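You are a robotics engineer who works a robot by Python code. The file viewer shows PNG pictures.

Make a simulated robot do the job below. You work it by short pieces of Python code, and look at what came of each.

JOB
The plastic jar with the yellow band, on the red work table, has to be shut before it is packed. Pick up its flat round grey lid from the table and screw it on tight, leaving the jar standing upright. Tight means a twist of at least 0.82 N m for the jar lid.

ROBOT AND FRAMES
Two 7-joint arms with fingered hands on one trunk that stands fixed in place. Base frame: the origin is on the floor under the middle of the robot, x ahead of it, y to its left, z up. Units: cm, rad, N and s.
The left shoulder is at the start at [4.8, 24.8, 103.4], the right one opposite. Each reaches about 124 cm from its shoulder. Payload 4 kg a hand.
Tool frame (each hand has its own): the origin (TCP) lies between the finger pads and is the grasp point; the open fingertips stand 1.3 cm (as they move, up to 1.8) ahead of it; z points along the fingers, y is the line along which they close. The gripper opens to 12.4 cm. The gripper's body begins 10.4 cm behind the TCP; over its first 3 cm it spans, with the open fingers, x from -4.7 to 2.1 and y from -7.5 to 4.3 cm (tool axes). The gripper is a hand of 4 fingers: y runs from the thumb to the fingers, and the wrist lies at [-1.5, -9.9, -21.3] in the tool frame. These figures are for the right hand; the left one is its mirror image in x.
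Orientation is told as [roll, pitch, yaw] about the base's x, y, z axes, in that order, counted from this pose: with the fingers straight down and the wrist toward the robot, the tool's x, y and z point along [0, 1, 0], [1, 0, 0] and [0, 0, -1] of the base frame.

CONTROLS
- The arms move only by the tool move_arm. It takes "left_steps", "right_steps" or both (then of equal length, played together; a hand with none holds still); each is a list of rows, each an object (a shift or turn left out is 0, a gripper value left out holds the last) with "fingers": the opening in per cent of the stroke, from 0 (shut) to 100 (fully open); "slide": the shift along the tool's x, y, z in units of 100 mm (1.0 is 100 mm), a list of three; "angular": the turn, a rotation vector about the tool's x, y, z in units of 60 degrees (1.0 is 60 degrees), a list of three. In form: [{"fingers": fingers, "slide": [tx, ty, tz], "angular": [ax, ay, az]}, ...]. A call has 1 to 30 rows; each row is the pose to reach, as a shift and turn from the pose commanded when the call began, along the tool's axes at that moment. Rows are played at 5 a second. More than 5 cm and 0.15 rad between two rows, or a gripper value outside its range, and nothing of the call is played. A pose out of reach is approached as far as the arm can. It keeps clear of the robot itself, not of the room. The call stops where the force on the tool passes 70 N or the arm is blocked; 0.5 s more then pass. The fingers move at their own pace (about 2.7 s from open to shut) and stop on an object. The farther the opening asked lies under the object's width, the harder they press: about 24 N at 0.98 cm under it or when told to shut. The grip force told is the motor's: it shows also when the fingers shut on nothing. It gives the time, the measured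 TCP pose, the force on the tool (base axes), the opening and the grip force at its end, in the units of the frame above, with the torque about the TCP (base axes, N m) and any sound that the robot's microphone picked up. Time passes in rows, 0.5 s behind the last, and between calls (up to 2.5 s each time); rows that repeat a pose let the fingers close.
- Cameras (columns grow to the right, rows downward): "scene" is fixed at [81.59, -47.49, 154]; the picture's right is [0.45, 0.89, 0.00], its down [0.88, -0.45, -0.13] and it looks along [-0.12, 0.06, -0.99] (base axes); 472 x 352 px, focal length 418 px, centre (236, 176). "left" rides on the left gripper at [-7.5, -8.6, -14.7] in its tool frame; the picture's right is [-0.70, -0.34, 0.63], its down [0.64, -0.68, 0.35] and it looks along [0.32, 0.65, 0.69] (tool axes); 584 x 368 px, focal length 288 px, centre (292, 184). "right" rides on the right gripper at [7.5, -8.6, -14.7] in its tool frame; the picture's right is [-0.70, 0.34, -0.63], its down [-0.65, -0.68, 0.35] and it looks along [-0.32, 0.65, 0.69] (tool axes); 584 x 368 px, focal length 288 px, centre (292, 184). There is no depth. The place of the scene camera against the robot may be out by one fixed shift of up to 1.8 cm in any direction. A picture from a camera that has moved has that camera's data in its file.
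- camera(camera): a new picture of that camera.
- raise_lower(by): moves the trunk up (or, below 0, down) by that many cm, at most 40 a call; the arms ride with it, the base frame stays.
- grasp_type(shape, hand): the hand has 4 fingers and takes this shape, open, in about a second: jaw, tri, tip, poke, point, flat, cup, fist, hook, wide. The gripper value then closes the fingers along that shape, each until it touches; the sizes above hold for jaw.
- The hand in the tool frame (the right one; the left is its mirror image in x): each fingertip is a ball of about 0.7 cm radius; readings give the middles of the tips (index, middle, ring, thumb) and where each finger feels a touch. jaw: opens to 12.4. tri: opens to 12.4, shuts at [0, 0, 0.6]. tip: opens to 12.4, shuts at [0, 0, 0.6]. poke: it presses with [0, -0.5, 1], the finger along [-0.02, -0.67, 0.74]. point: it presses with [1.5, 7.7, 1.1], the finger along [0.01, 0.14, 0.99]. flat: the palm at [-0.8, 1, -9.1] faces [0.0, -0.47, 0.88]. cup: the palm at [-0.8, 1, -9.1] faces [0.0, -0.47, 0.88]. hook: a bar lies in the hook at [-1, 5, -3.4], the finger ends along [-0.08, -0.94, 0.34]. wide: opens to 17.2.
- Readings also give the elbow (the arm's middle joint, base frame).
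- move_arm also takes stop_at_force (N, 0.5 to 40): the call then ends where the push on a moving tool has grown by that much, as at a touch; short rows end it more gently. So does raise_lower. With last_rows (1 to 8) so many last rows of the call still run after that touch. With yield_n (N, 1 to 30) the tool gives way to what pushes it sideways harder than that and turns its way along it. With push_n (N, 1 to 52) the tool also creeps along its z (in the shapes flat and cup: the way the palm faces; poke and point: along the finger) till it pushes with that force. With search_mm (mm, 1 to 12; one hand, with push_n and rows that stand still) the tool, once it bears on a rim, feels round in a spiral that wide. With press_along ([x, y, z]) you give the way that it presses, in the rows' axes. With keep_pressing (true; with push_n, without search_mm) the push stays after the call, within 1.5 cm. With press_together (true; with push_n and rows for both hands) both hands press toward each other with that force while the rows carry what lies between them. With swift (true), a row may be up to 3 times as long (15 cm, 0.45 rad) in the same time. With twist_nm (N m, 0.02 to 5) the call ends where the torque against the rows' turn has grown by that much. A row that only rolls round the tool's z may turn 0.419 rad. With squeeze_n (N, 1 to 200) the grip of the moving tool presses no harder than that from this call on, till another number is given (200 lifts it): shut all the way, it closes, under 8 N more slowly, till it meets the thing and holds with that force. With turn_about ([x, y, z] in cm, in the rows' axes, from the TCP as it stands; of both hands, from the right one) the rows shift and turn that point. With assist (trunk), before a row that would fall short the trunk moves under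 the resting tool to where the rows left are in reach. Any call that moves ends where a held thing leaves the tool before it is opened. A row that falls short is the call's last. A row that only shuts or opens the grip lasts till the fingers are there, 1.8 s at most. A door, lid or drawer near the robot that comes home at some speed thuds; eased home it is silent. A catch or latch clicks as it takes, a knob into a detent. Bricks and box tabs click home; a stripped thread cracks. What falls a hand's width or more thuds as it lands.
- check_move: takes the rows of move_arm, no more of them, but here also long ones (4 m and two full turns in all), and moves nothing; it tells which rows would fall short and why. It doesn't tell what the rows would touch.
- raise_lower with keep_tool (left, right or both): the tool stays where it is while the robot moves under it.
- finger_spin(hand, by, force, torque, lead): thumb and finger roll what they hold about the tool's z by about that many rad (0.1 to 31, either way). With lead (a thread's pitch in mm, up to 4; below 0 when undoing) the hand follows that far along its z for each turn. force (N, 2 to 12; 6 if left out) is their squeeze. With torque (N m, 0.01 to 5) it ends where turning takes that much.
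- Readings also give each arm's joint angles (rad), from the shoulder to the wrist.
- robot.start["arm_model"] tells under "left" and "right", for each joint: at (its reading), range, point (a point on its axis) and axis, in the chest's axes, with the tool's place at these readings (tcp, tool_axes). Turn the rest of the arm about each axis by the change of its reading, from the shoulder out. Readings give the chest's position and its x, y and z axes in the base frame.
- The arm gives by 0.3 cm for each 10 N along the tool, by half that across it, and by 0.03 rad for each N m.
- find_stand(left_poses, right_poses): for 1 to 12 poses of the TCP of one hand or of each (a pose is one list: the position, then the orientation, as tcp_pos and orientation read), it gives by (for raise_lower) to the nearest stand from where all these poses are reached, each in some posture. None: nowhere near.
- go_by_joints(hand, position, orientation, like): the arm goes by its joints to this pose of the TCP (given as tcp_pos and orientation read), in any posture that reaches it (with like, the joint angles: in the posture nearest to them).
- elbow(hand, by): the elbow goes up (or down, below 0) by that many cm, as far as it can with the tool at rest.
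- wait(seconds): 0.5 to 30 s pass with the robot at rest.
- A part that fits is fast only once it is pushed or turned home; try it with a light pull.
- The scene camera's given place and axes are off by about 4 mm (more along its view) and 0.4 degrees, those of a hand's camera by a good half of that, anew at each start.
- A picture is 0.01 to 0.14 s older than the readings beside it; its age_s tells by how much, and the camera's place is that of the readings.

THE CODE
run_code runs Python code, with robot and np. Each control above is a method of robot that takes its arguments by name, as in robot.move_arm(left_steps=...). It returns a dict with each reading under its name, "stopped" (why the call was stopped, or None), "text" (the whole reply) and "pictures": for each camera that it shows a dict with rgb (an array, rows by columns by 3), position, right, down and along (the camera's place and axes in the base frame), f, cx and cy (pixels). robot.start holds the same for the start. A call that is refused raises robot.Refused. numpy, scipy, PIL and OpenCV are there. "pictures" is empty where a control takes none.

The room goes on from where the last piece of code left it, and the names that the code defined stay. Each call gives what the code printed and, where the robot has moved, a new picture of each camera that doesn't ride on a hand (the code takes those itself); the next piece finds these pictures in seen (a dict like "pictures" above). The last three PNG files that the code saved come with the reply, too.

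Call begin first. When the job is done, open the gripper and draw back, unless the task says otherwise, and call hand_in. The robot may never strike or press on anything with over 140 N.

Request:
begin()

```text
The code runs in /workdir/runs/start0.
clock: 0.0
left_tcp_pos: [74.92, -11.03, 82.03]
left_orientation: [0.001, 0.001, 0.0]
left_wrist_force: [0.1, 0.2, 0.1]
left_moment: [-0.02, 0.02, -0.01]
left_finger_gap: 12.37
left_gripper_force: 0.1
left_shape: jaw
left_fingertips: [[-0.83, 6.9, 0.49], [0.9, 6.89, 0.43], [2.54, 6.98, 0.0], [0.04, -6.89, 0.13]]
left_joint angles: [1.108, 0.051, -0.784, 1.78, 0.246, -1.932, 0.85]
left_elbow: [48.11, 24.72, 74.14]
right_tcp_pos: [43.28, -51.17, 76.48]
right_orientation: [0.001, 0.001, 0.001]
right_wrist_force: [-0.5, -0.9, 0.4]
right_moment: [0.0, 0.03, 0.0]
right_finger_gap: 12.4
right_gripper_force: 0.1
right_shape: jaw
right_fingertips: [[0.76, 6.93, 0.48], [-0.87, 6.89, 0.5], [-2.61, 6.96, -0.05], [0.01, -6.96, 0.14]]
right_joint angles: [0.356, 2.201, -0.731, 2.477, 0.613, -0.408, 1.463]
right_elbow: [2.64, -68.33, 132.19]
trunk travel left (down, up): [-20.0, 27.8]
chest position: [1.26, -0.43, 103.94]
chest axes: [[0.9822, 0.0009, -0.1878], [-0.0002, 1.0, 0.0039], [0.1878, -0.0038, 0.9822]]
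at 0 s; pictures: scene
```

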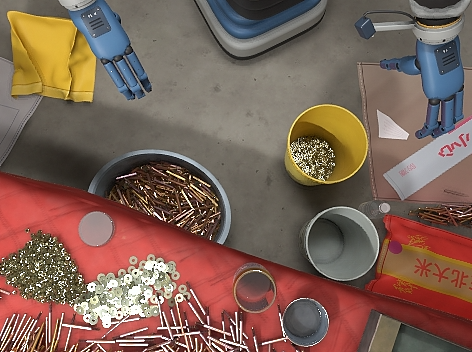

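```python
from PIL import Image
import json
print(robot.start.keys())
print(json.dumps({k:v for k,v in robot.start.items() if k not in ('pictures',)},default=str)[:6000])
def save(p,name,scale=1,crop=None):
    im=Image.fromarray(p['rgb'])
    if crop: im=im.crop(crop)
    im=im.resize((int(im.width*scale),int(im.height*scale)),Image.LANCZOS); im.save(name)
sc=robot.start['pictures']['scene']
save(sc,'scene.png',3)
L=robot.camera(camera='left'); R=robot.camera(camera='right')
print(L.keys())
pl=L['pictures']['left']; pr=R['pictures']['right']
save(pl,'l.png',2); save(pr,'r.png',2)
for p in (sc,pl,pr): print({k:v for k,v in p.items() if k!='rgb'})
```

```text
dict_keys(['stopped', 'text', 'clock', 'left_tcp_pos', 'left_orientation', 'left_wrist_force', 'left_moment', 'left_finger_gap', 'left_gripper_force', 'left_shape', 'left_fingertips', 'left_joint angles', 'left_elbow', 'right_tcp_pos', 'right_orientation', 'right_wrist_force', 'right_moment', 'right_finger_gap', 'right_gripper_force', 'right_shape', 'right_fingertips', 'right_joint angles', 'right_elbow', 'trunk travel left (down, up)', 'chest position', 'chest axes', 'pictures', 'arm_model'])
{"stopped": null, "text": "clock: 0.0\nleft_tcp_pos: [74.92, -11.03, 82.03]\nleft_orientation: [0.001, 0.001, 0.0]\nleft_wrist_force: [0.1, 0.2, 0.1]\nleft_moment: [-0.02, 0.02, -0.01]\nleft_finger_gap: 12.37\nleft_gripper_force: 0.1\nleft_shape: jaw\nleft_fingertips: [[-0.83, 6.9, 0.49], [0.9, 6.89, 0.43], [2.54, 6.98, 0.0], [0.04, -6.89, 0.13]]\nleft_joint angles: [1.108, 0.051, -0.784, 1.78, 0.246, -1.932, 0.85]\nleft_elbow: [48.11, 24.72, 74.14]\nright_tcp_pos: [43.28, -51.17, 76.48]\nright_orientation: [0.001, 0.001, 0.001]\nright_wrist_force: [-0.5, -0.9, 0.4]\nright_moment: [0.0, 0.03, 0.0]\nright_finger_gap: 12.4\nright_gripper_force: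 0.1\nright_shape: jaw\nright_fingertips: [[0.76, 6.93, 0.48], [-0.87, 6.89, 0.5], [-2.61, 6.96, -0.05], [0.01, -6.96, 0.14]]\nright_joint angles: [0.356, 2.201, -0.731, 2.477, 0.613, -0.408, 1.463]\nright_elbow: [2.64, -68.33, 132.19]\ntrunk travel left (down, up): [-20.0, 27.8]\nchest position: [1.26, -0.43, 103.94]\nchest axes: [[0.9822, 0.0009, -0.1878], [-0.0002, 1.0, 0.0039], [0.1878, -0.0038, 0.9822]]", "clock": 0.0, "left_tcp_pos": [74.92, -11.03, 82.03], "left_orientation": [0.001, 0.001, 0.0], "left_wrist_force": [0.1, 0.2, 0.1], "left_moment": [-0.02, 0.02, -0.01], "left_finger_gap": 12.37, "left_gripper_force": 0.1, "left_shape": "jaw", "left_fingertips": [[-0.83, 6.9, 0.49], [0.9, 6.89, 0.43], [2.54, 6.98, 0.0], [0.04, -6.89, 0.13]], "left_joint angles": [1.108, 0.051, -0.784, 1.78, 0.246, -1.932, 0.85], "left_elbow": [48.11, 24.72, 74.14], "right_tcp_pos": [43.28, -51.17, 76.48], "right_orientation": [0.001, 0.001, 0.001], "right_wrist_force": [-0.5, -0.9, 0.4], "right_moment": [0.0, 0.03, 0.0], "right_finger_gap": 12.4, "right_gripper_force": 0.1, "right_shape": "jaw", "right_fingertips": [[0.76, 6.93, 0.48], [-0.87, 6.89, 0.5], [-2.61, 6.96, -0.05], [0.01, -6.96, 0.14]], "right_joint angles": [0.356, 2.201, -0.731, 2.477, 0.613, -0.408, 1.463], "right_elbow": [2.64, -68.33, 132.19], "trunk travel left (down, up)": [-20.0, 27.8], "chest position": [1.26, -0.43, 103.94], "chest axes": [[0.9822, 0.0009, -0.1878], [-0.0002, 1.0, 0.0039], [0.1878, -0.0038, 0.9822]], "arm_model": {"left": {"at": [1.10794, 0.05096, -0.78453, 1.78093, 0.24557, -1.93156, 0.84928], "range": [[-1.15192, 2.96706], [-0.40143, 2.56563], [-2.56563, 2.56563], [0.03491, 2.51327], [-2.86234, 2.86234], [-2.00713, 2.00713], [-3.00197, 3.00197]], "point": [[3.55, 16.68, 0.08], [3.56, 25.21, 0.04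], [17.53, 25.97, -6.86], [51.39, 25.17, -20.69], [57.17, 14.09, -11.05], [62.09, -8.7, 11.8], [66.17, -8.72, 8.12]], "axis": [[-0.0007, -1.0, 0.0039], [0.4429, 0.0031, 0.8966], [-0.8955, -0.0486, 0.4425], [-0.281, -0.7092, -0.6466], [-0.1508, 0.698, -0.7], [-0.503, -0.6638, -0.5535], [-0.743, 0.005, 0.6693]], "slides": [false, false, false, false, false, false, false], "tcp": [75.88, -10.33, -7.23], "tool_axes": [[0.0008, 1.0, -0.0065], [0.9817, 0.0004, 0.1906], [0.1906, -0.0066, -0.9816]]}, "right": {"at": [0.35535, 2.20034, -0.73094, 2.47575, 0.61174, -0.40771, 1.46328], "range": [[-1.15192, 2.96706], [-0.40143, 2.56563], [-2.56563, 2.56563], [0.03491, 2.51327], [-2.86234, 2.86234], [-2.00713, 2.00713], [-3.00197, 3.00197]], "point": [[3.53, -15.87, 0.2], [3.52, -24.4, 0.23], [0.28, -36.97, 8.88], [-4.04, -67.75, 28.17], [8.96, -64.72, 19.74], [32.17, -51.98, 0.64], [36.25, -52.01, -3.04]], "axis": [[-0.0007, -1.0, 0.0039], [-0.9361, -0.0007, -0.3518], [-0.2077, -0.806, 0.5542], [0.4136, 0.4411, 0.7965], [0.7109, 0.3901, -0.5852], [0.6653, -0.1031, 0.7395], [0.7431, -0.0046, -0.6692]], "slides": [false, false, false, false, false, false, false], "tcp": [45.96, -50.61, -18.41], "tool_axes": [[0.0006, 1.0, -0.0063], [0.9816, 0.0006, 0.1907], [0.1907, -0.0063, -0.9816]]}}}
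dict_keys(['stopped', 'text', 'taken', 'pictures'])
{'position': array([ 81.59, -47.49, 154.  ]), 'right': array([0.4544, 0.8908, 0.    ]), 'down': array([ 0.8832, -0.4505, -0.1302]), 'along': array([-0.116 ,  0.0592, -0.9915]), 'f': 418.0, 'cx': 236.0, 'cy': 176.0, 'age_s': 0.132}
{'position': array([ 66.17, -18.41,  96.69]), 'right': array([-0.3368, -0.6962, -0.634 ]), 'down': array([-0.6835,  0.6439, -0.3439]), 'along': array([ 0.6476,  0.3174, -0.6927]), 'f': 288.2, 'cx': 292.0, 'cy': 184.0, 'age_s': 0.111}
{'position': array([ 34.66, -43.7 ,  91.23]), 'right': array([ 0.3372, -0.6966,  0.6332]), 'down': array([-0.6828, -0.644 , -0.3449]), 'along': array([ 0.6482, -0.3161, -0.6928]), 'f': 288.2, 'cx': 292.0, 'cy': 184.0, 'age_s': 0.129}
at 0 s; pictures: scene.png, l.png, r.png
```

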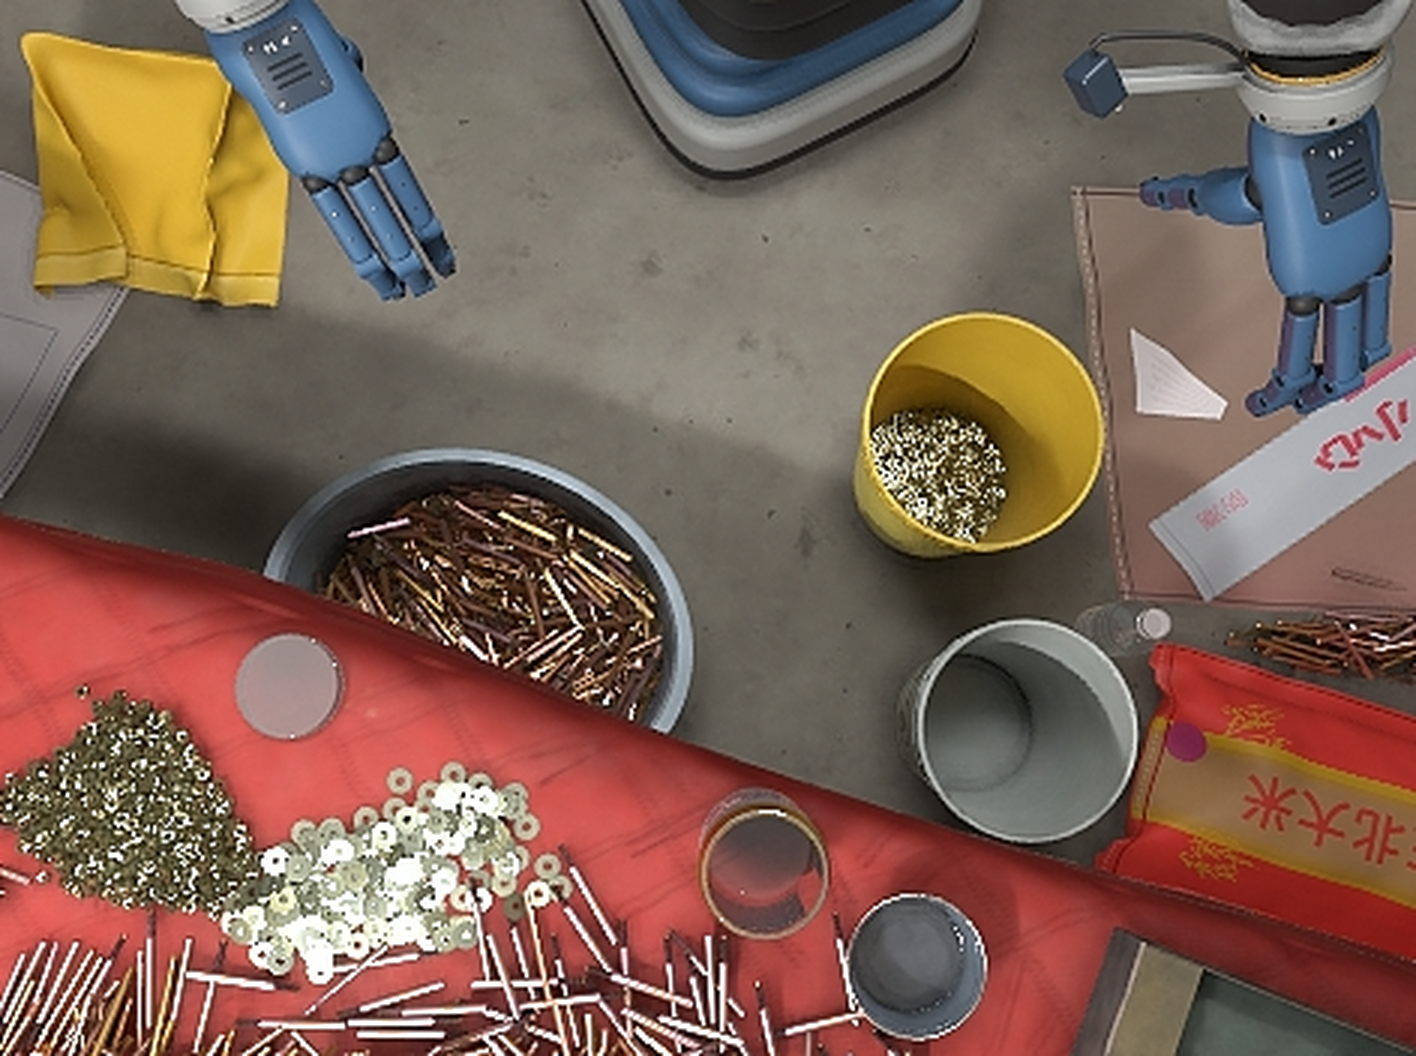

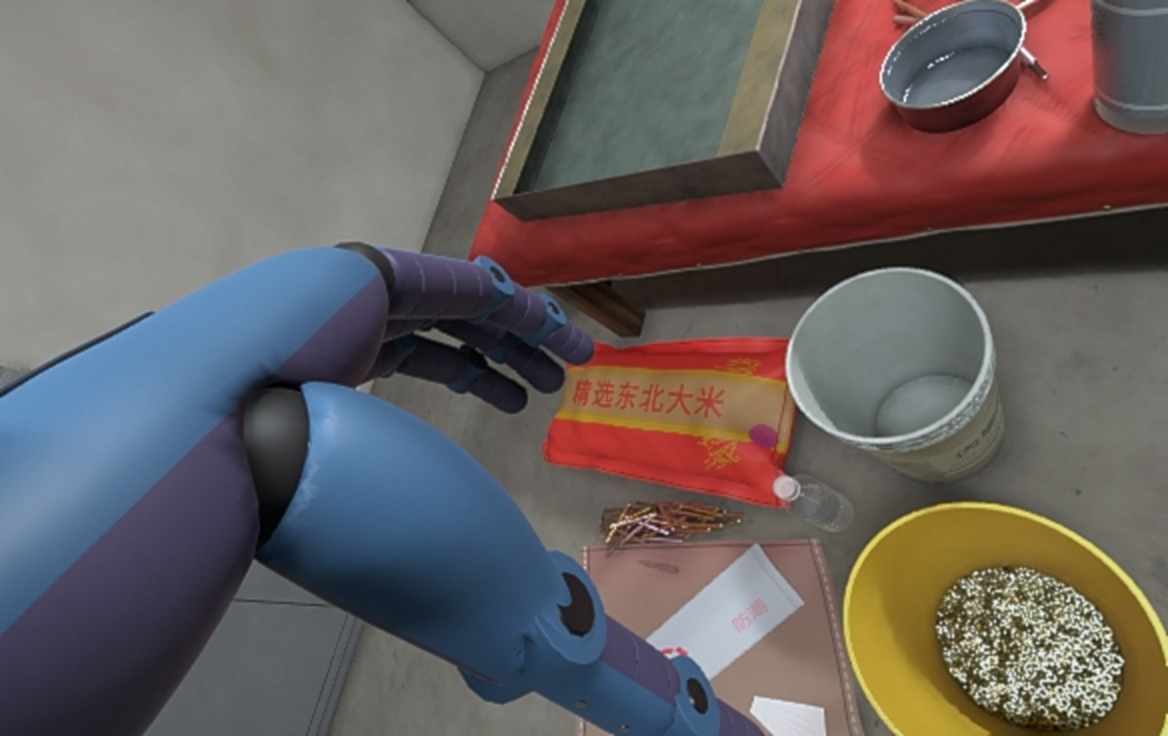

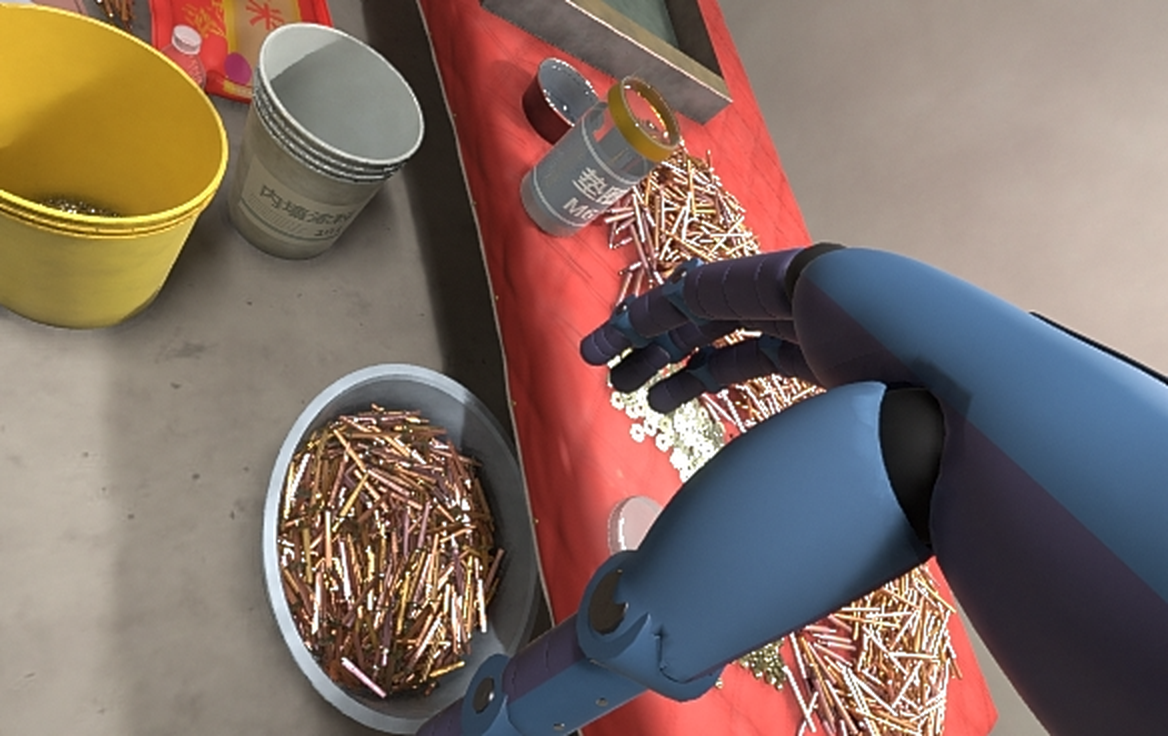

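```python
from scipy.spatial.transform import Rotation as Rot
def ray(p,u,v):
    d=np.array(p['along'])+np.array(p['right'])*(u-p['cx'])/p['f']+np.array(p['down'])*(v-p['cy'])/p['f']
    return np.array(p['position'],float),d/np.linalg.norm(d)
def proj(p,X):
    X=np.asarray(X,float)-p['position']; z=X@p['along']
    return np.stack([p['cx']+p['f']*(X@p['right'])/z,p['cy']+p['f']*(X@p['down'])/z],-1)
def tri(*obs):
    A=np.zeros((3,3));b=np.zeros(3)
    for p,u,v in obs:
        o,d=ray(p,u,v);M=np.eye(3)-np.outer(d,d);A+=M;b+=M@o
    X=np.linalg.solve(A,b)
    return X.round(2),[round(float(np.linalg.norm(np.cross(X-ray(*o)[0],ray(*o)[1]))),2) for o in obs]
def onz(p,u,v,z):
    o,d=ray(p,u,v);return (o+d*(z-o[2])/d[2]).round(2)
print('jar top',tri((sc,255,291),(pr,322.5,57)))
print('lid',tri((sc,96.3,228.7),(pr,320,264)))
print('cup top',tri((sc,306,322),(pl,476.5,27),(pr,283,48)))
save(pr,'r.png',6,(240,10,380,140)); save(sc,'s.png',8,(215,245,345,352)); save(sc,'s2.png',8,(50,190,150,270))
```

```text
jar top (array([ 94.74, -49.91,  62.34]), [0.26, 0.26])
lid (array([ 65.  , -78.81,  46.24]), [0.28, 0.28])
cup top (array([108.36, -42.89,  49.19]), [0.67, 0.55, 0.17])
at 0 s; pictures: r.png, s.png, s2.png
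```

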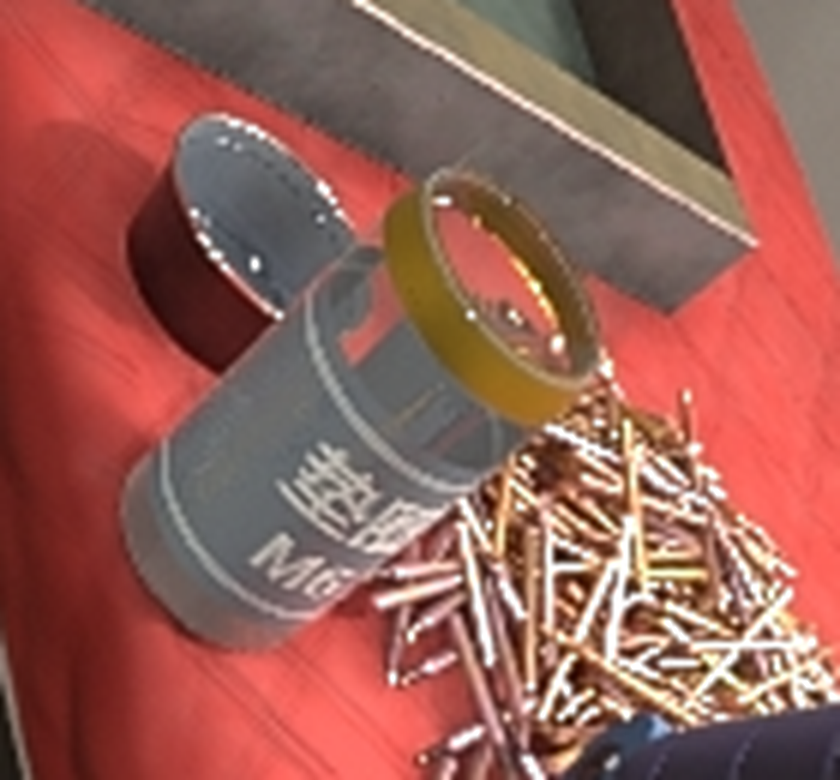

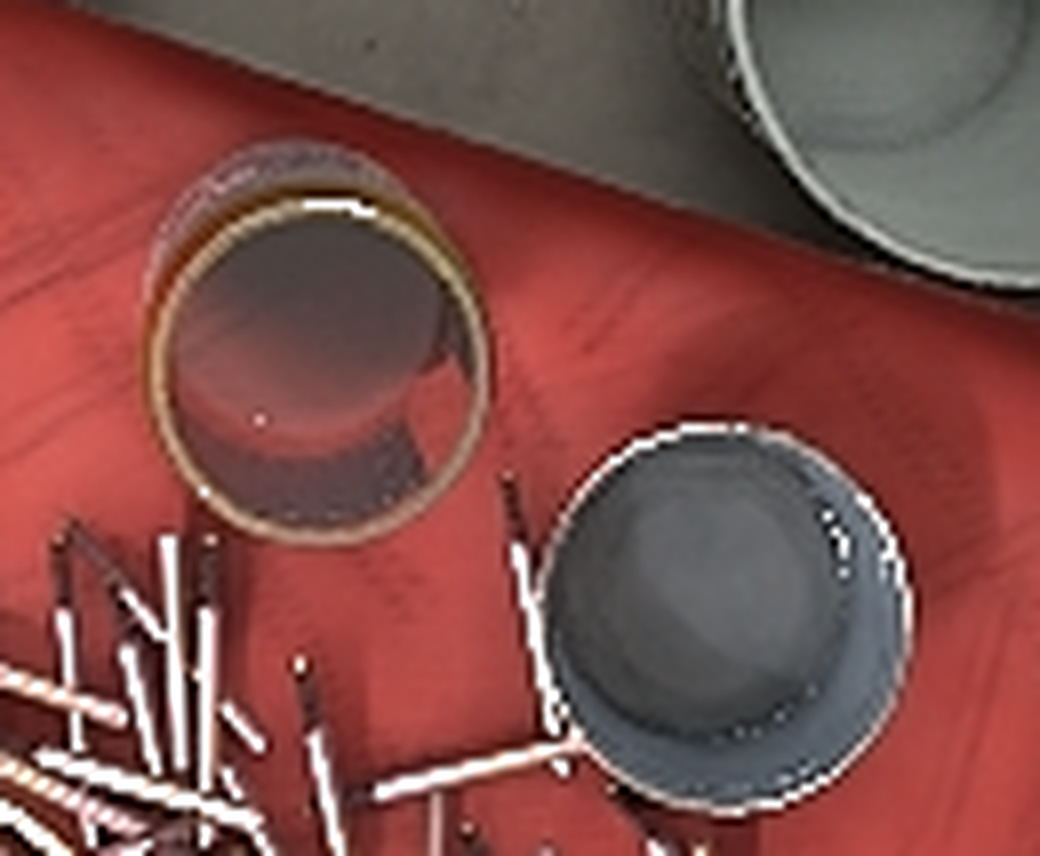

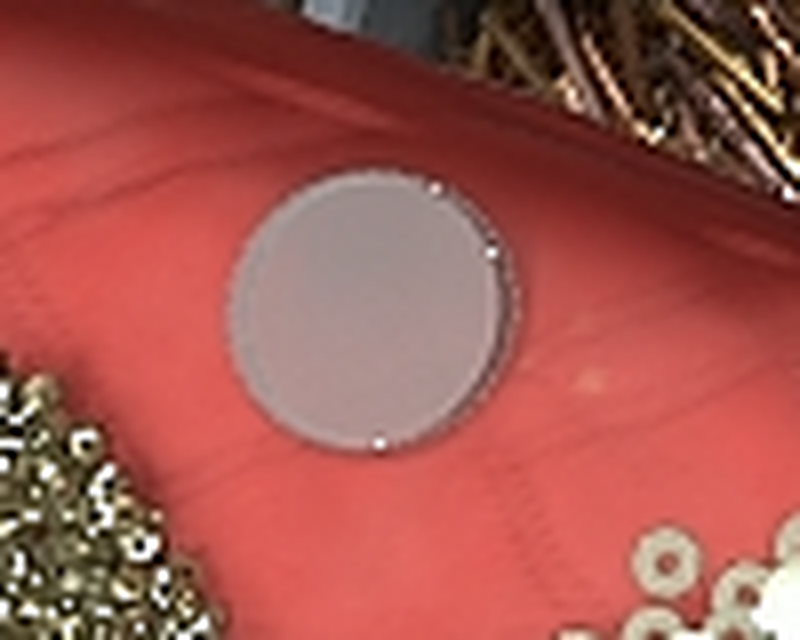

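```python
R0=np.array([[0,1,0],[1,0,0],[0,0,-1]],float).T
def o2R(o): return Rot.from_euler('xyz',o).as_matrix()@R0
def R2o(R): return Rot.from_matrix(R@R0.T).as_euler('xyz')
def down(yawdeg): return o2R([0,0,np.radians(yawdeg)])
def side(head,tilt=0,hand='left'):
    h=np.radians(head);t=np.radians(tilt)
    z=np.array([np.cos(h)*np.cos(t),np.sin(h)*np.cos(t),-np.sin(t)])
    y=np.array([-np.sin(h),np.cos(h),0])*(1 if hand=='left' else -1)
    return np.array([np.cross(y,z),y,z]).T
ST=dict(robot.start)
def upd(r):
    for k,v in r.items():
        if k not in('pictures',): ST[k]=v
    return r
def pose(h): return np.array(ST[h+'_tcp_pos'],float),o2R(ST[h+'_orientation'])
def P(p,R): return [float(x) for x in p]+[float(x) for x in R2o(R)]
def rows_to(h,p,R=None,step=3.0,astep=0.12,fingers=None,n=None,start=None):
    p0,Rc=start if start is not None else pose(h)
    if R is None: R=Rc
    dp=Rc.T@(np.array(p,float)-p0); rv=Rot.from_matrix(Rc.T@R).as_rotvec()
    if n is None: n=int(max(1,np.ceil(np.linalg.norm(dp)/step),np.ceil(np.linalg.norm(rv)/astep)))
    rows=[]
    for i in range(1,n+1):
        r={'slide':[float(x) for x in dp*i/n/10],'angular':[float(x) for x in rv*i/n/(np.pi/3)]}
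        if fingers is not None: r['fingers']=fingers
        rows.append(r)
    return rows
def show(r,hs=('left','right')):
    print('t',r.get('clock'),'stopped:',r.get('stopped'))
    for h in hs:
        print(' ',h,r[h+'_tcp_pos'],r[h+'_orientation'],'F',r[h+'_wrist_force'],'M',r[h+'_moment'],'gap',r[h+'_finger_gap'],'grip',r[h+'_gripper_force'],'q',r[h+'_joint angles'],'elb',r[h+'_elbow'])
    for k in r:
        if k not in robot.start and k not in ('pictures',): print('  *',k,r[k])
def go(h,p,R=None,step=3.0,astep=0.12,fingers=None,n=None,quiet=False,**kw):
    rows=rows_to(h,p,R,step,astep,fingers,n)
    assert len(rows)<=30,len(rows)
    r=upd(robot.move_arm(**{h+'_steps':rows},**kw))
    if not quiet: show(r,(h,))
    return r
def chk(h,p,R=None,step=4.5,astep=0.14):
    r=robot.check_move(**{h+'_steps':rows_to(h,p,R,step,astep)[:30]}); print(r['text']); return r
def cam(n): return robot.camera(camera=n)['pictures'][n]
for uv in [(0,172),(88,192),(230,247),(360,286),(472,315)]: print('edge',onz(sc,*uv,44.5))
for uv in [(378,310),(358,352),(472,345)]: print('tray',onz(sc,*uv,52))
J=np.array([94.7,-49.9,62.3]); LID=np.array([65,-78.8,46.2])
for head in (-50,-70,-90):
  for tilt in (0,20):
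    r=robot.find_stand(left_poses=[P([J[0],J[1],54],side(head,tilt))],right_poses=[P(J+[0,0,1],down(y)) for y in (40,0,-40,-80)]+[P(LID,down(-30))])
    print(head,tilt,r['text'])
```

```text
edge [ 39.46 -96.08  44.5 ]
edge [ 54.88 -77.54  44.5 ]
edge [ 84.56 -50.74  44.5 ]
edge [108.41 -25.62  44.5 ]
edge [127.54  -3.86  44.5 ]
tray [113.33 -26.03  52.  ]
tray [119.46 -34.86  52.  ]
tray [130.2  -10.37  52.  ]
-50 0 by: -20.0
-50 20 by: -20.0
-70 0 by: -20.0
-70 20 by: -20.0
-90 0 by: -20.0
-90 20 by: -20.0
at 0 s; pictures: scene
```

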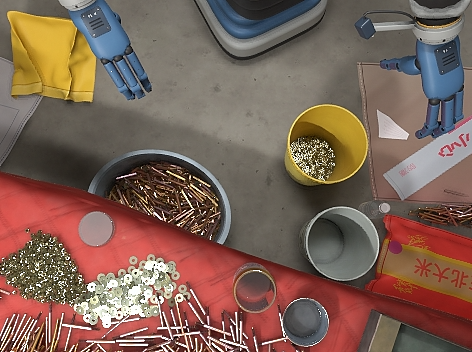

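```python
r=upd(robot.raise_lower(by=-20,keep_tool='both')); print(r['text'])
```

```text
clock: 2.5
left_tcp_pos: [74.7, -11.03, 82.09]
left_orientation: [0.001, 0.001, 0.0]
left_wrist_force: [0.4, 0.6, 0.0]
left_moment: [0.01, 0.03, -0.03]
left_finger_gap: 12.36
left_gripper_force: 0.1
left_shape: jaw
left_fingertips: [[-0.83, 6.9, 0.49], [0.9, 6.89, 0.43], [2.54, 6.98, 0.0], [0.04, -6.89, 0.13]]
left_joint angles: [1.436, 0.108, -0.867, 1.817, 0.482, -2.021, 1.009]
left_elbow: [55.27, 27.63, 74.29]
right_tcp_pos: [43.25, -51.33, 76.56]
right_orientation: [0.001, 0.001, 0.001]
right_wrist_force: [0.9, 0.4, 0.0]
right_moment: [0.02, -0.02, -0.01]
right_finger_gap: 12.4
right_gripper_force: 0.1
right_shape: jaw
right_fingertips: [[0.76, 6.93, 0.48], [-0.87, 6.89, 0.5], [-2.61, 6.96, -0.05], [0.01, -6.96, 0.14]]
right_joint angles: [0.504, 2.515, -0.723, 2.513, 0.754, -0.161, 1.48]
right_elbow: [1.42, -57.12, 134.35]
right hand out of reach, approached as far as the arm can: row 1
trunk travel left (down, up): [-11.9, 35.8]
chest position: [3.69, -0.32, 95.34]
chest axes: [[0.9527, 0.001, -0.3039], [0.0, 1.0, 0.0033], [0.3039, -0.0031, 0.9527]]
at 2 s; pictures: scene
```

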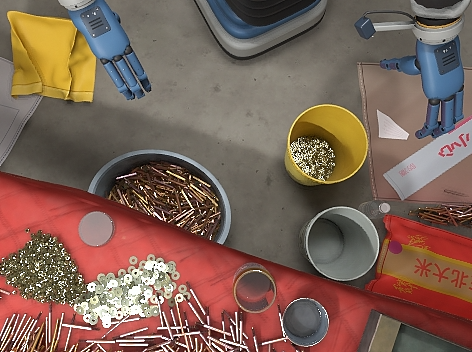

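```python
AM=robot.start['arm_model']
def fk(h,q,chest=None):
    m=AM[h]; T=np.eye(4); pts=[]
    for i in range(7):
        a=np.array(m['axis'][i]);a/=np.linalg.norm(a);p=np.array(m['point'][i])
        pts.append((T@np.r_[p,1])[:3])
        Rr=Rot.from_rotvec(a*(q[i]-m['at'][i])).as_matrix();Ti=np.eye(4);Ti[:3,:3]=Rr;Ti[:3,3]=p-Rr@p
        T=T@Ti
    cp,ca=chest if chest else (np.array(ST['chest position']),np.array(ST['chest axes']).T)
    p=cp+ca@((T@np.r_[m['tcp'],1])[:3]); Rr=ca@T[:3,:3]@np.array(m['tool_axes']).T
    return p,Rr,[cp+ca@x for x in pts]
for h in('left','right'):
    p,Rr,pts=fk(h,ST[h+'_joint angles']);print(p.round(2),R2o(Rr).round(3),np.round(pts,1).tolist())
chk('right',[60,-70,72],down(-30))
r=go('right',[60,-70,72],down(-30))
r=upd(robot.raise_lower(by=-11.9,keep_tool='right')); print(r['text'])
p1=cam('right'); save(p1,'r.png',2)
```

```text
[ 74.37 -10.6   82.7 ] [-0.002 -0.001 -0.   ] [[7.1, 16.4, 94.4], [7.1, 24.9, 94.4], [21.1, 26.6, 87.8], [55.2, 27.7, 74.4], [60.5, 15.8, 83.2], [64.4, -9.1, 104.0], [67.7, -9.1, 99.6]]
[ 42.9  -50.88  77.21] [-0.001 -0.002  0.001] [[7.1, -16.2, 94.4], [7.1, -24.7, 94.4], [4.6, -33.9, 106.8], [1.8, -57.1, 134.9], [13.1, -57.5, 123.9], [33.0, -52.4, 98.5], [36.3, -52.4, 94.1]]
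every row is in reach
right fingertips at the last pose, as now bent (base frame): [[66.3, -72.6, 71.6], [65.5, -74.1, 71.6], [64.7, -75.6, 72.1], [54.0, -66.4, 72.0]]
t 5.4 stopped: None
  right [59.93, -70.0, 72.08] [0.004, 0.001, -0.524] F [0.8, 0.0, -0.7] M [-0.02, 0.0, -0.02] gap 12.4 grip 0.0 q [0.117, 2.365, -0.517, 2.019, 1.063, -0.319, 1.59] elb [16.91, -62.8, 129.12]
  * right joints allow a turn about the tool's z of [2.793, -6.283]
clock: 8.5
left_tcp_pos: [74.8, -11.05, 70.19]
left_orientation: [0.001, 0.0, 0.0]
left_wrist_force: [-0.7, -0.4, -0.7]
left_moment: [0.0, 0.01, -0.01]
left_finger_gap: 12.36
left_gripper_force: 0.1
left_shape: jaw
left_fingertips: [[-0.83, 6.9, 0.49], [0.9, 6.89, 0.43], [2.54, 6.98, 0.0], [0.04, -6.89, 0.13]]
left_joint angles: [1.82, 0.19, -1.002, 1.897, 0.698, -2.019, 1.213]
left_elbow: [61.35, 31.58, 67.04]
right_tcp_pos: [59.9, -69.98, 72.16]
right_orientation: [0.004, -0.001, -0.524]
right_wrist_force: [-0.1, 0.4, -0.1]
right_moment: [-0.03, -0.04, 0.01]
right_finger_gap: 12.4
right_gripper_force: 0.1
right_shape: jaw
right_fingertips: [[0.76, 6.93, 0.48], [-0.87, 6.89, 0.5], [-2.61, 6.96, -0.05], [0.01, -6.96, 0.14]]
right_joint angles: [0.606, 2.534, -0.6, 2.047, 1.826, -0.346, 0.862]
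right_elbow: [11.73, -56.27, 121.32]
trunk travel left (down, up): [0.0, 47.7]
chest position: [8.29, -0.34, 81.57]
chest axes: [[0.8559, 0.0017, -0.5171], [0.0001, 1.0, 0.0034], [0.5171, -0.003, 0.8559]]
at 9 s; pictures: scene, r.png
```

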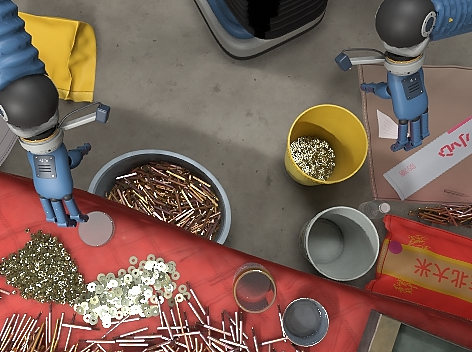

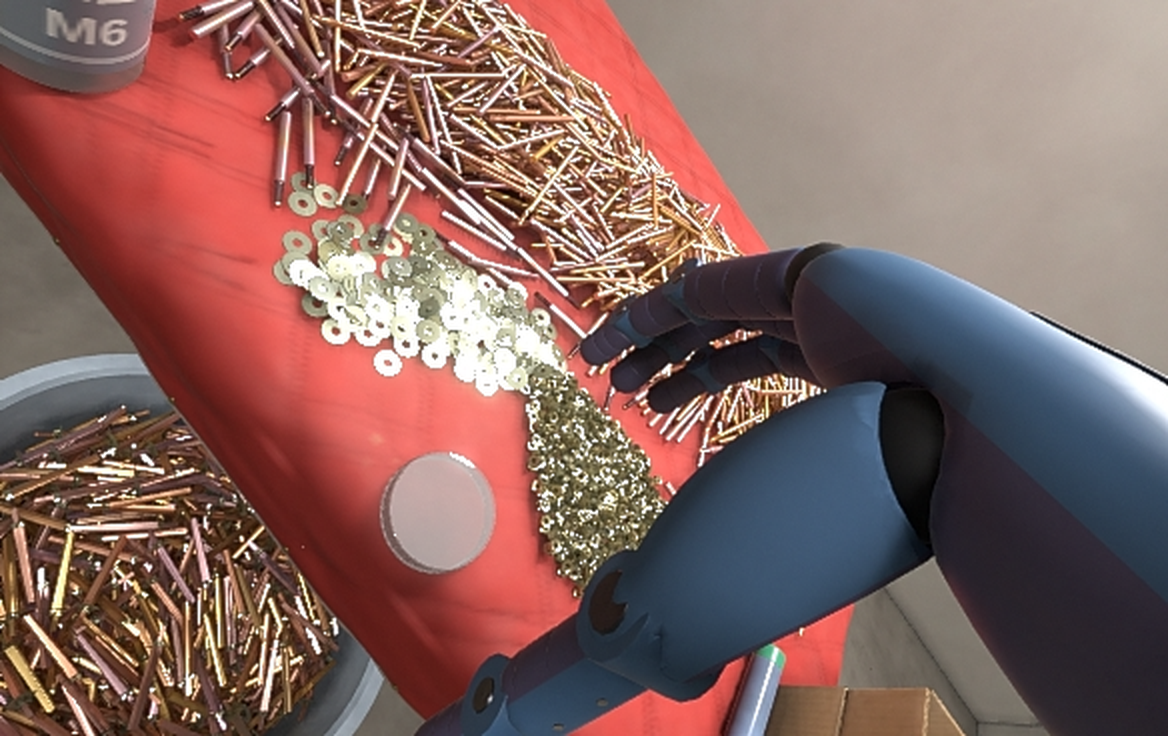

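```python
r=go('right',[52,-72,58],down(-30))
p2=cam('right'); save(p2,'r.png',2)
r=go('right',[62,-80,58],down(-10))
p3=cam('right'); save(p3,'r2.png',2)
for p in (p1,p2,p3): print(proj(p,LID),p['position'])
```

```text
t 10.2 stopped: None
  right [51.84, -72.21, 57.85] [-0.002, -0.003, -0.522] F [-0.2, 0.2, 1.0] M [0.01, 0.0, 0.0] gap 12.4 grip 0.0 q [0.84, 2.257, -0.859, 2.173, 1.089, -0.452, 1.3] elb [4.24, -66.47, 109.93]
  * right joints allow a turn about the tool's z of [2.967, -6.283]
t 11.7 stopped: None
  right [62.08, -79.7, 58.05] [0.001, 0.006, -0.178] F [-0.6, 0.1, 0.6] M [-0.01, 0.0, -0.02] gap 12.4 grip 0.0 q [0.761, 2.053, -0.686, 1.81, 1.841, -0.435, 0.197] elb [9.17, -71.98, 101.69]
  * right joints allow a turn about the tool's z of [0.175, -2.094]
[219.1339819  253.43234787] [ 56.18 -59.21  86.83]
[257.45573293 165.19489806] [ 48.31 -61.31  72.64]
[201.29388659 240.66985489] [ 55.11 -70.78  72.66]
at 12 s; pictures: scene, r.png, r2.png
```

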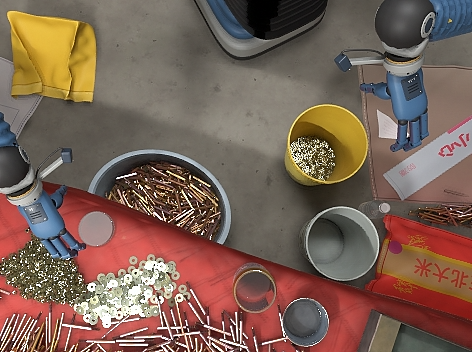

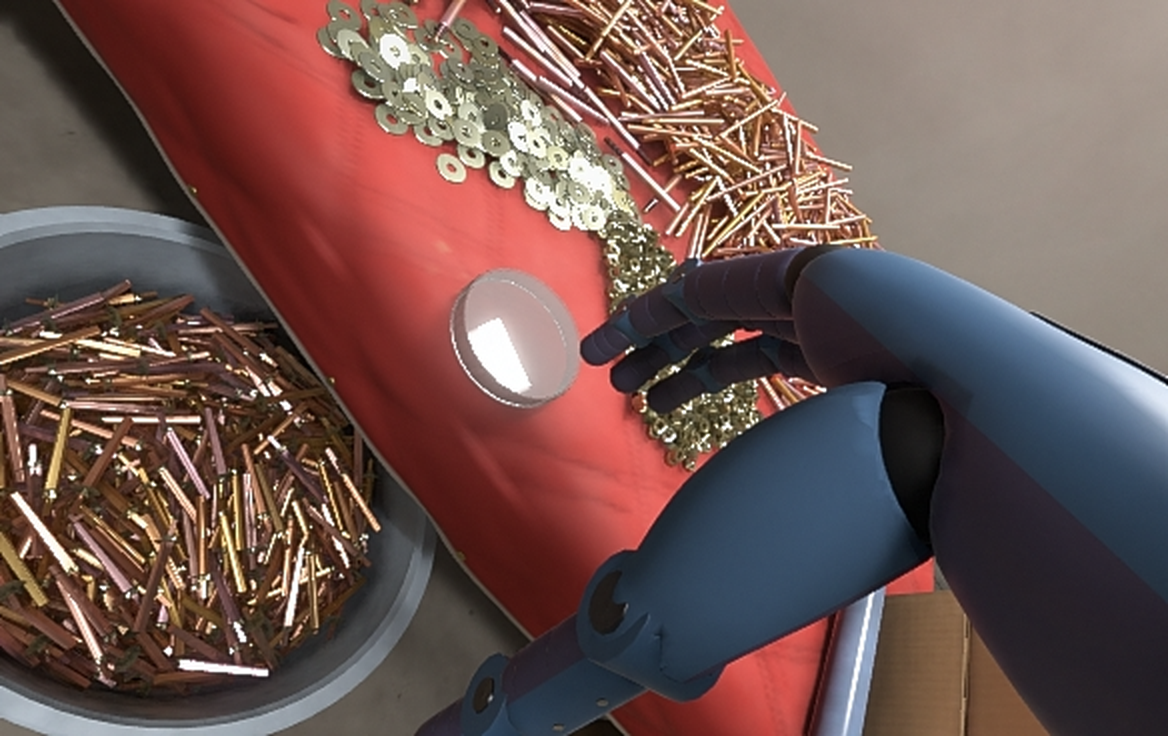

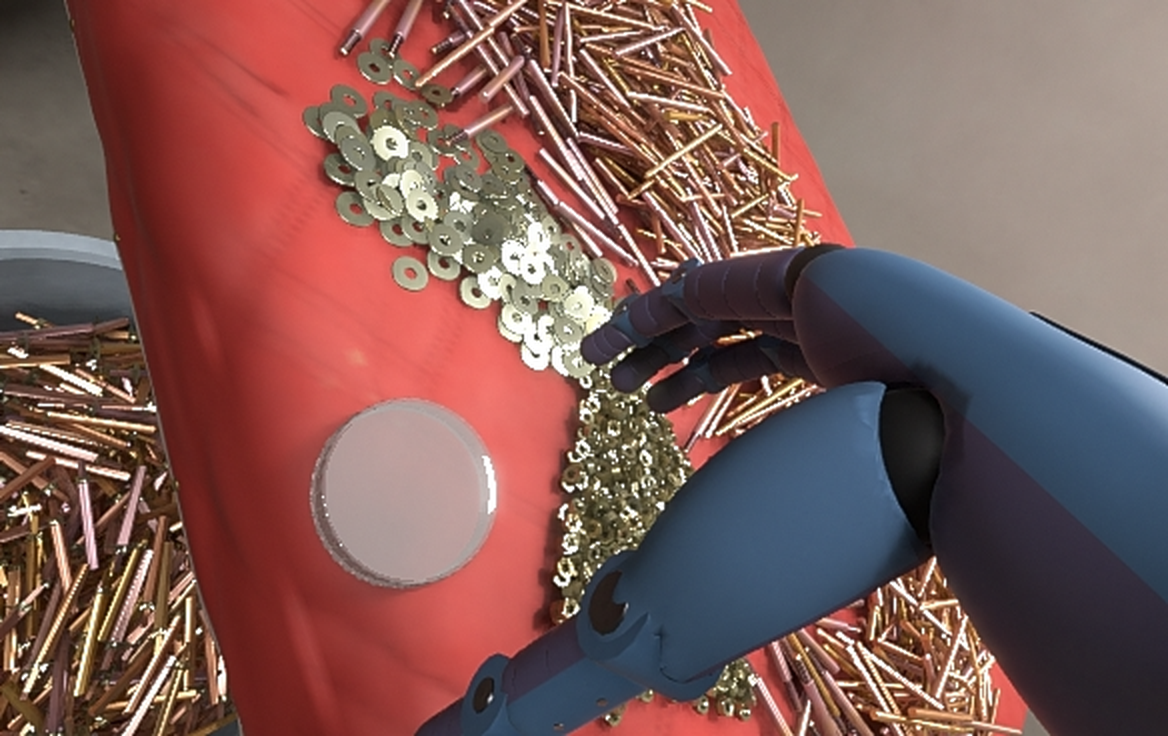

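```python
import cv2
from scipy.optimize import least_squares
from PIL import ImageDraw
def circ(c,r,n=90,ax=None):
    t=np.linspace(0,2*np.pi,n,endpoint=False)
    if ax is None: e1,e2=np.array([1.,0,0]),np.array([0,1.,0])
    else:
        ax=np.array(ax,float)/np.linalg.norm(ax); e1=np.cross(ax,[0,1,0.]);e1/=np.linalg.norm(e1);e2=np.cross(ax,e1)
    return np.array(c)+r*(np.outer(np.cos(t),e1)+np.outer(np.sin(t),e2))
def lidmask(p,c,rad=70):
    im=p['rgb'].astype(float); red=im[...,0]-0.5*(im[...,1]+im[...,2])
    u,v=proj(p,c); 
    big=cv2.resize(red/(im.sum(-1)/3+1),None,fx=4,fy=4,interpolation=cv2.INTER_CUBIC)
    m=(big<0.6).astype(np.uint8)
    m=cv2.morphologyEx(m,cv2.MORPH_OPEN,np.ones((3,3),np.uint8))
    rr=rad*4; mm=np.zeros_like(m); cv2.circle(mm,(int(u*4),int(v*4)),int(rr),1,-1); m*=mm
    n,lab=cv2.connectedComponents(m); l=lab[int(v*4),int(u*4)]
    cs,_=cv2.findContours((lab==l).astype(np.uint8),cv2.RETR_EXTERNAL,cv2.CHAIN_APPROX_NONE)
    c=max(cs,key=len)[:,0,:].astype(float)
    return (c+0.5)/4
def hull_res(p,pts,X):
    h=cv2.convexHull(proj(p,X).astype(np.float32))[:,0,:].astype(float)
    a=h;b=np.roll(h,-1,0);d=b-a;nrm=np.c_[d[:,1],-d[:,0]];nrm/=np.linalg.norm(nrm,axis=1)[:,None]+1e-12
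    if np.mean(np.sum((a-h.mean(0))*nrm,1))<0: nrm=-nrm
    return np.max(np.einsum('ijk,jk->ij',pts[:,None,:]-a[None],nrm),1)
obs=[(p1,lidmask(p1,LID,34)),(p2,lidmask(p2,LID,37)),(p3,lidmask(p3,LID,53))]
def res(x):
    X=np.r_[circ([x[0],x[1],x[2]],x[3]),circ([x[0],x[1],x[2]-x[4]],x[3])]
    return np.concatenate([hull_res(p,c[::6],X) for p,c in obs])
s=least_squares(res,[65,-78.8,46.5,4.5,1.5],loss='soft_l1',f_scale=0.5,diff_step=1e-4);print(s.x,np.std(s.fun))
def over(p,curves,c,half,scale,pts=None):
    u,v=proj(p,c); x0,y0=int(u-half),int(v-half)
    im=Image.fromarray(p['rgb']).crop((x0,y0,x0+2*half,y0+2*half)).resize((2*half*scale,)*2,Image.LANCZOS)
    d=ImageDraw.Draw(im)
    cols=['lime','cyan','blue','magenta','white']
    for k,X in enumerate(curves):
        for q in proj(p,X): 
            a=(q-[x0,y0])*scale; d.ellipse([a[0]-1,a[1]-1,a[0]+1,a[1]+1],fill=cols[k%5])
    return im
def cat(ims,name):
    W=sum(i.width for i in ims);H=max(i.height for i in ims);o=Image.new('RGB',(W,H));x=0
    for i in ims:o.paste(i,(x,0));x+=i.width
    o.save(name)
x=s.x; cs=[circ(x[:3],x[3],40),circ([x[0],x[1],x[2]-x[4]],x[3],40)]
cat([over(p,cs,LID,60,5) for p,_ in obs],'o.png')
cat([over(p2,[],LID,45,9),over(p3,[],LID,57,7)],'o2.png')
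```

```text
[ 65.05266419 -79.53639904  46.40216862   4.44736858   1.64565555] 1.0262428298120534
at 12 s; pictures: o.png, o2.png
```

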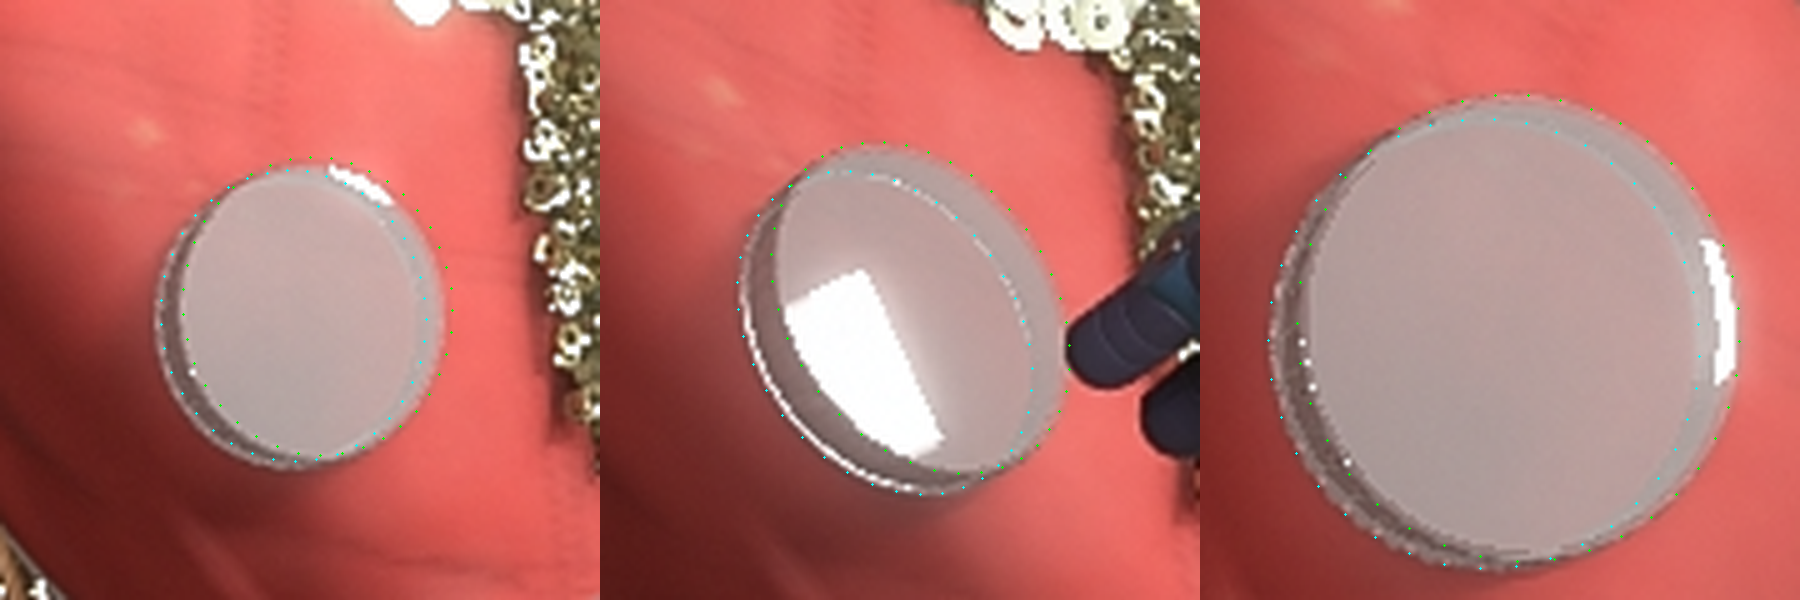

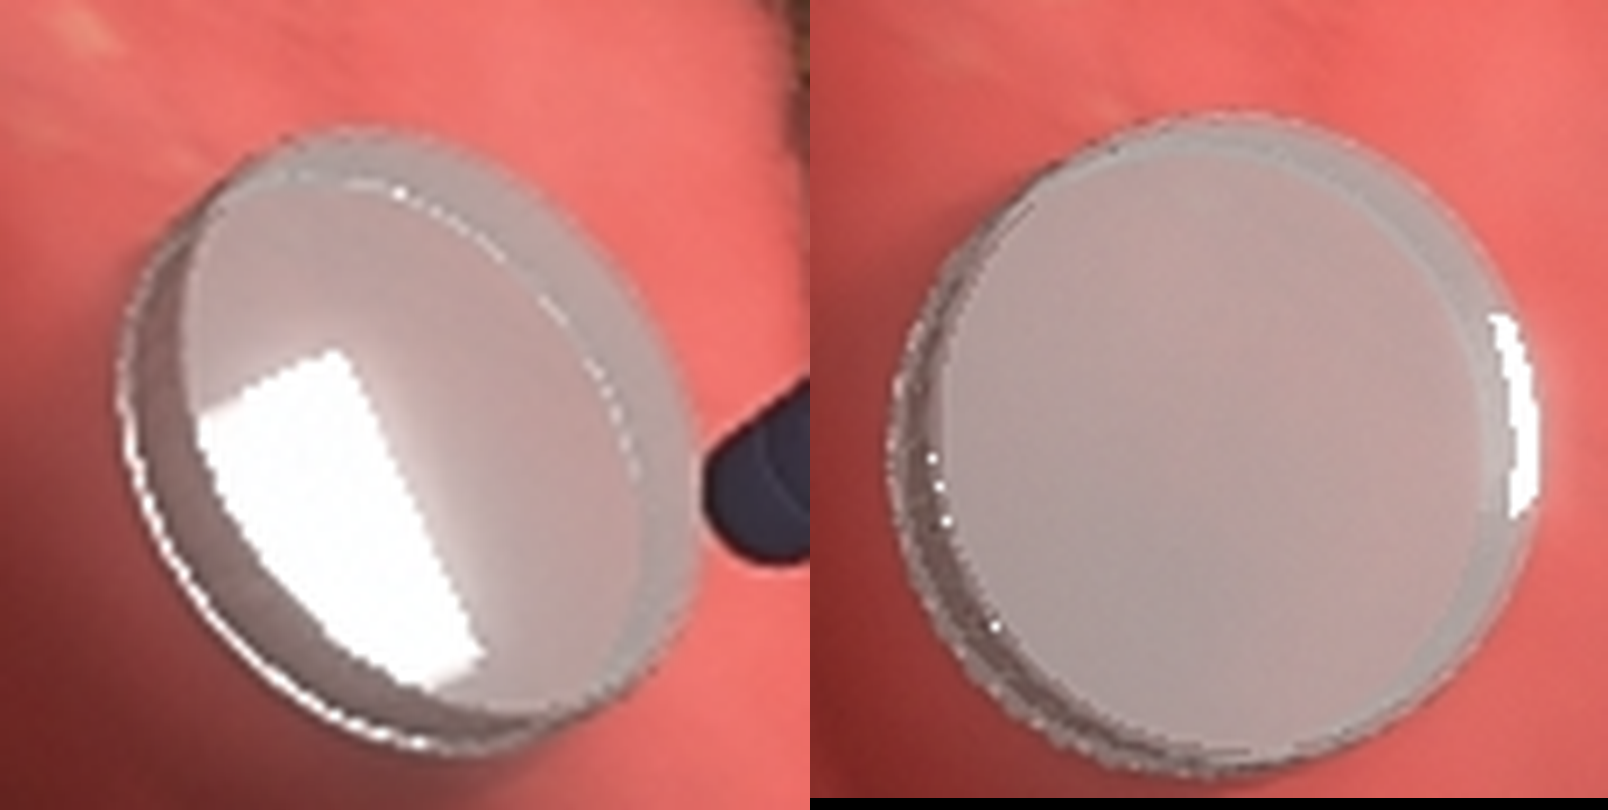

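```python
LID=np.array([65.05,-79.5,46.4])
def hl(p,c,rad):
    m=(p['rgb'].min(-1)>250); u,v=proj(p,c); vs,us=np.nonzero(m); k=np.hypot(us-u,vs-v)<rad
    out=[]
    for a,b in zip(us[k],vs[k]):
        o,d=ray(p,a+.5,b+.5); out.append([d[0]/-d[2],d[1]/-d[2]])
    return np.array(out)
for p,rad in ((p1,30),(p2,24),(p3,50)):
    h=hl(p,LID,rad); print(len(h),h.min(0).round(2),h.max(0).round(2))
r=go('right',[52,-75,53],down(-30))
p4=cam('right')
Rv=Rot.from_rotvec(np.radians(-25)*np.array([np.cos(np.radians(30)),np.sin(np.radians(30)),0])*-1).as_matrix()@down(-30)
print(Rv[:,2])
r=go('right',[55,-72,53],Rv)
p5=cam('right'); print(p4['position'],p5['position'],proj(p4,LID),proj(p5,LID))
cat([over(p4,[],LID,50,8),over(p5,[],LID,50,8)],'o2.png'); save(p5,'r.png',2)
```

```text
27 [ 0.3  -0.55] [ 0.32 -0.5 ]
386 [ 0.51 -0.69] [ 0.64 -0.57]
84 [ 0.4  -0.49] [ 0.49 -0.44]
t 13.8 stopped: None
  right [52.09, -75.06, 52.98] [0.002, 0.0, -0.517] F [-0.2, -0.5, 0.9] M [-0.02, 0.0, -0.02] gap 12.4 grip 0.0 q [0.866, 2.155, -0.93, 2.103, 0.998, -0.443, 1.297] elb [5.0, -69.83, 105.13]
  * right joints allow a turn about the tool's z of [2.269, -6.283]
[-0.21130913  0.36599815 -0.90630779]
t 15.1 stopped: None
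  right [54.94, -71.95, 52.97] [0.222, 0.377, -0.487] F [0.5, 0.3, -1.1] M [0.02, 0.0, -0.02] gap 12.4 grip 0.0 q [0.768, 2.044, -0.742, 1.89, 1.969, -0.67, 0.552] elb [9.05, -72.08, 100.97]
  * right joints allow a turn about the tool's z of [2.967, -2.443]
[ 48.42 -64.39  67.55] [ 55.1  -67.42  71.  ] [267.87798024 142.279909  ] [336.27754502 147.11055458]
at 15 s; pictures: scene, o2.png, r.png
```

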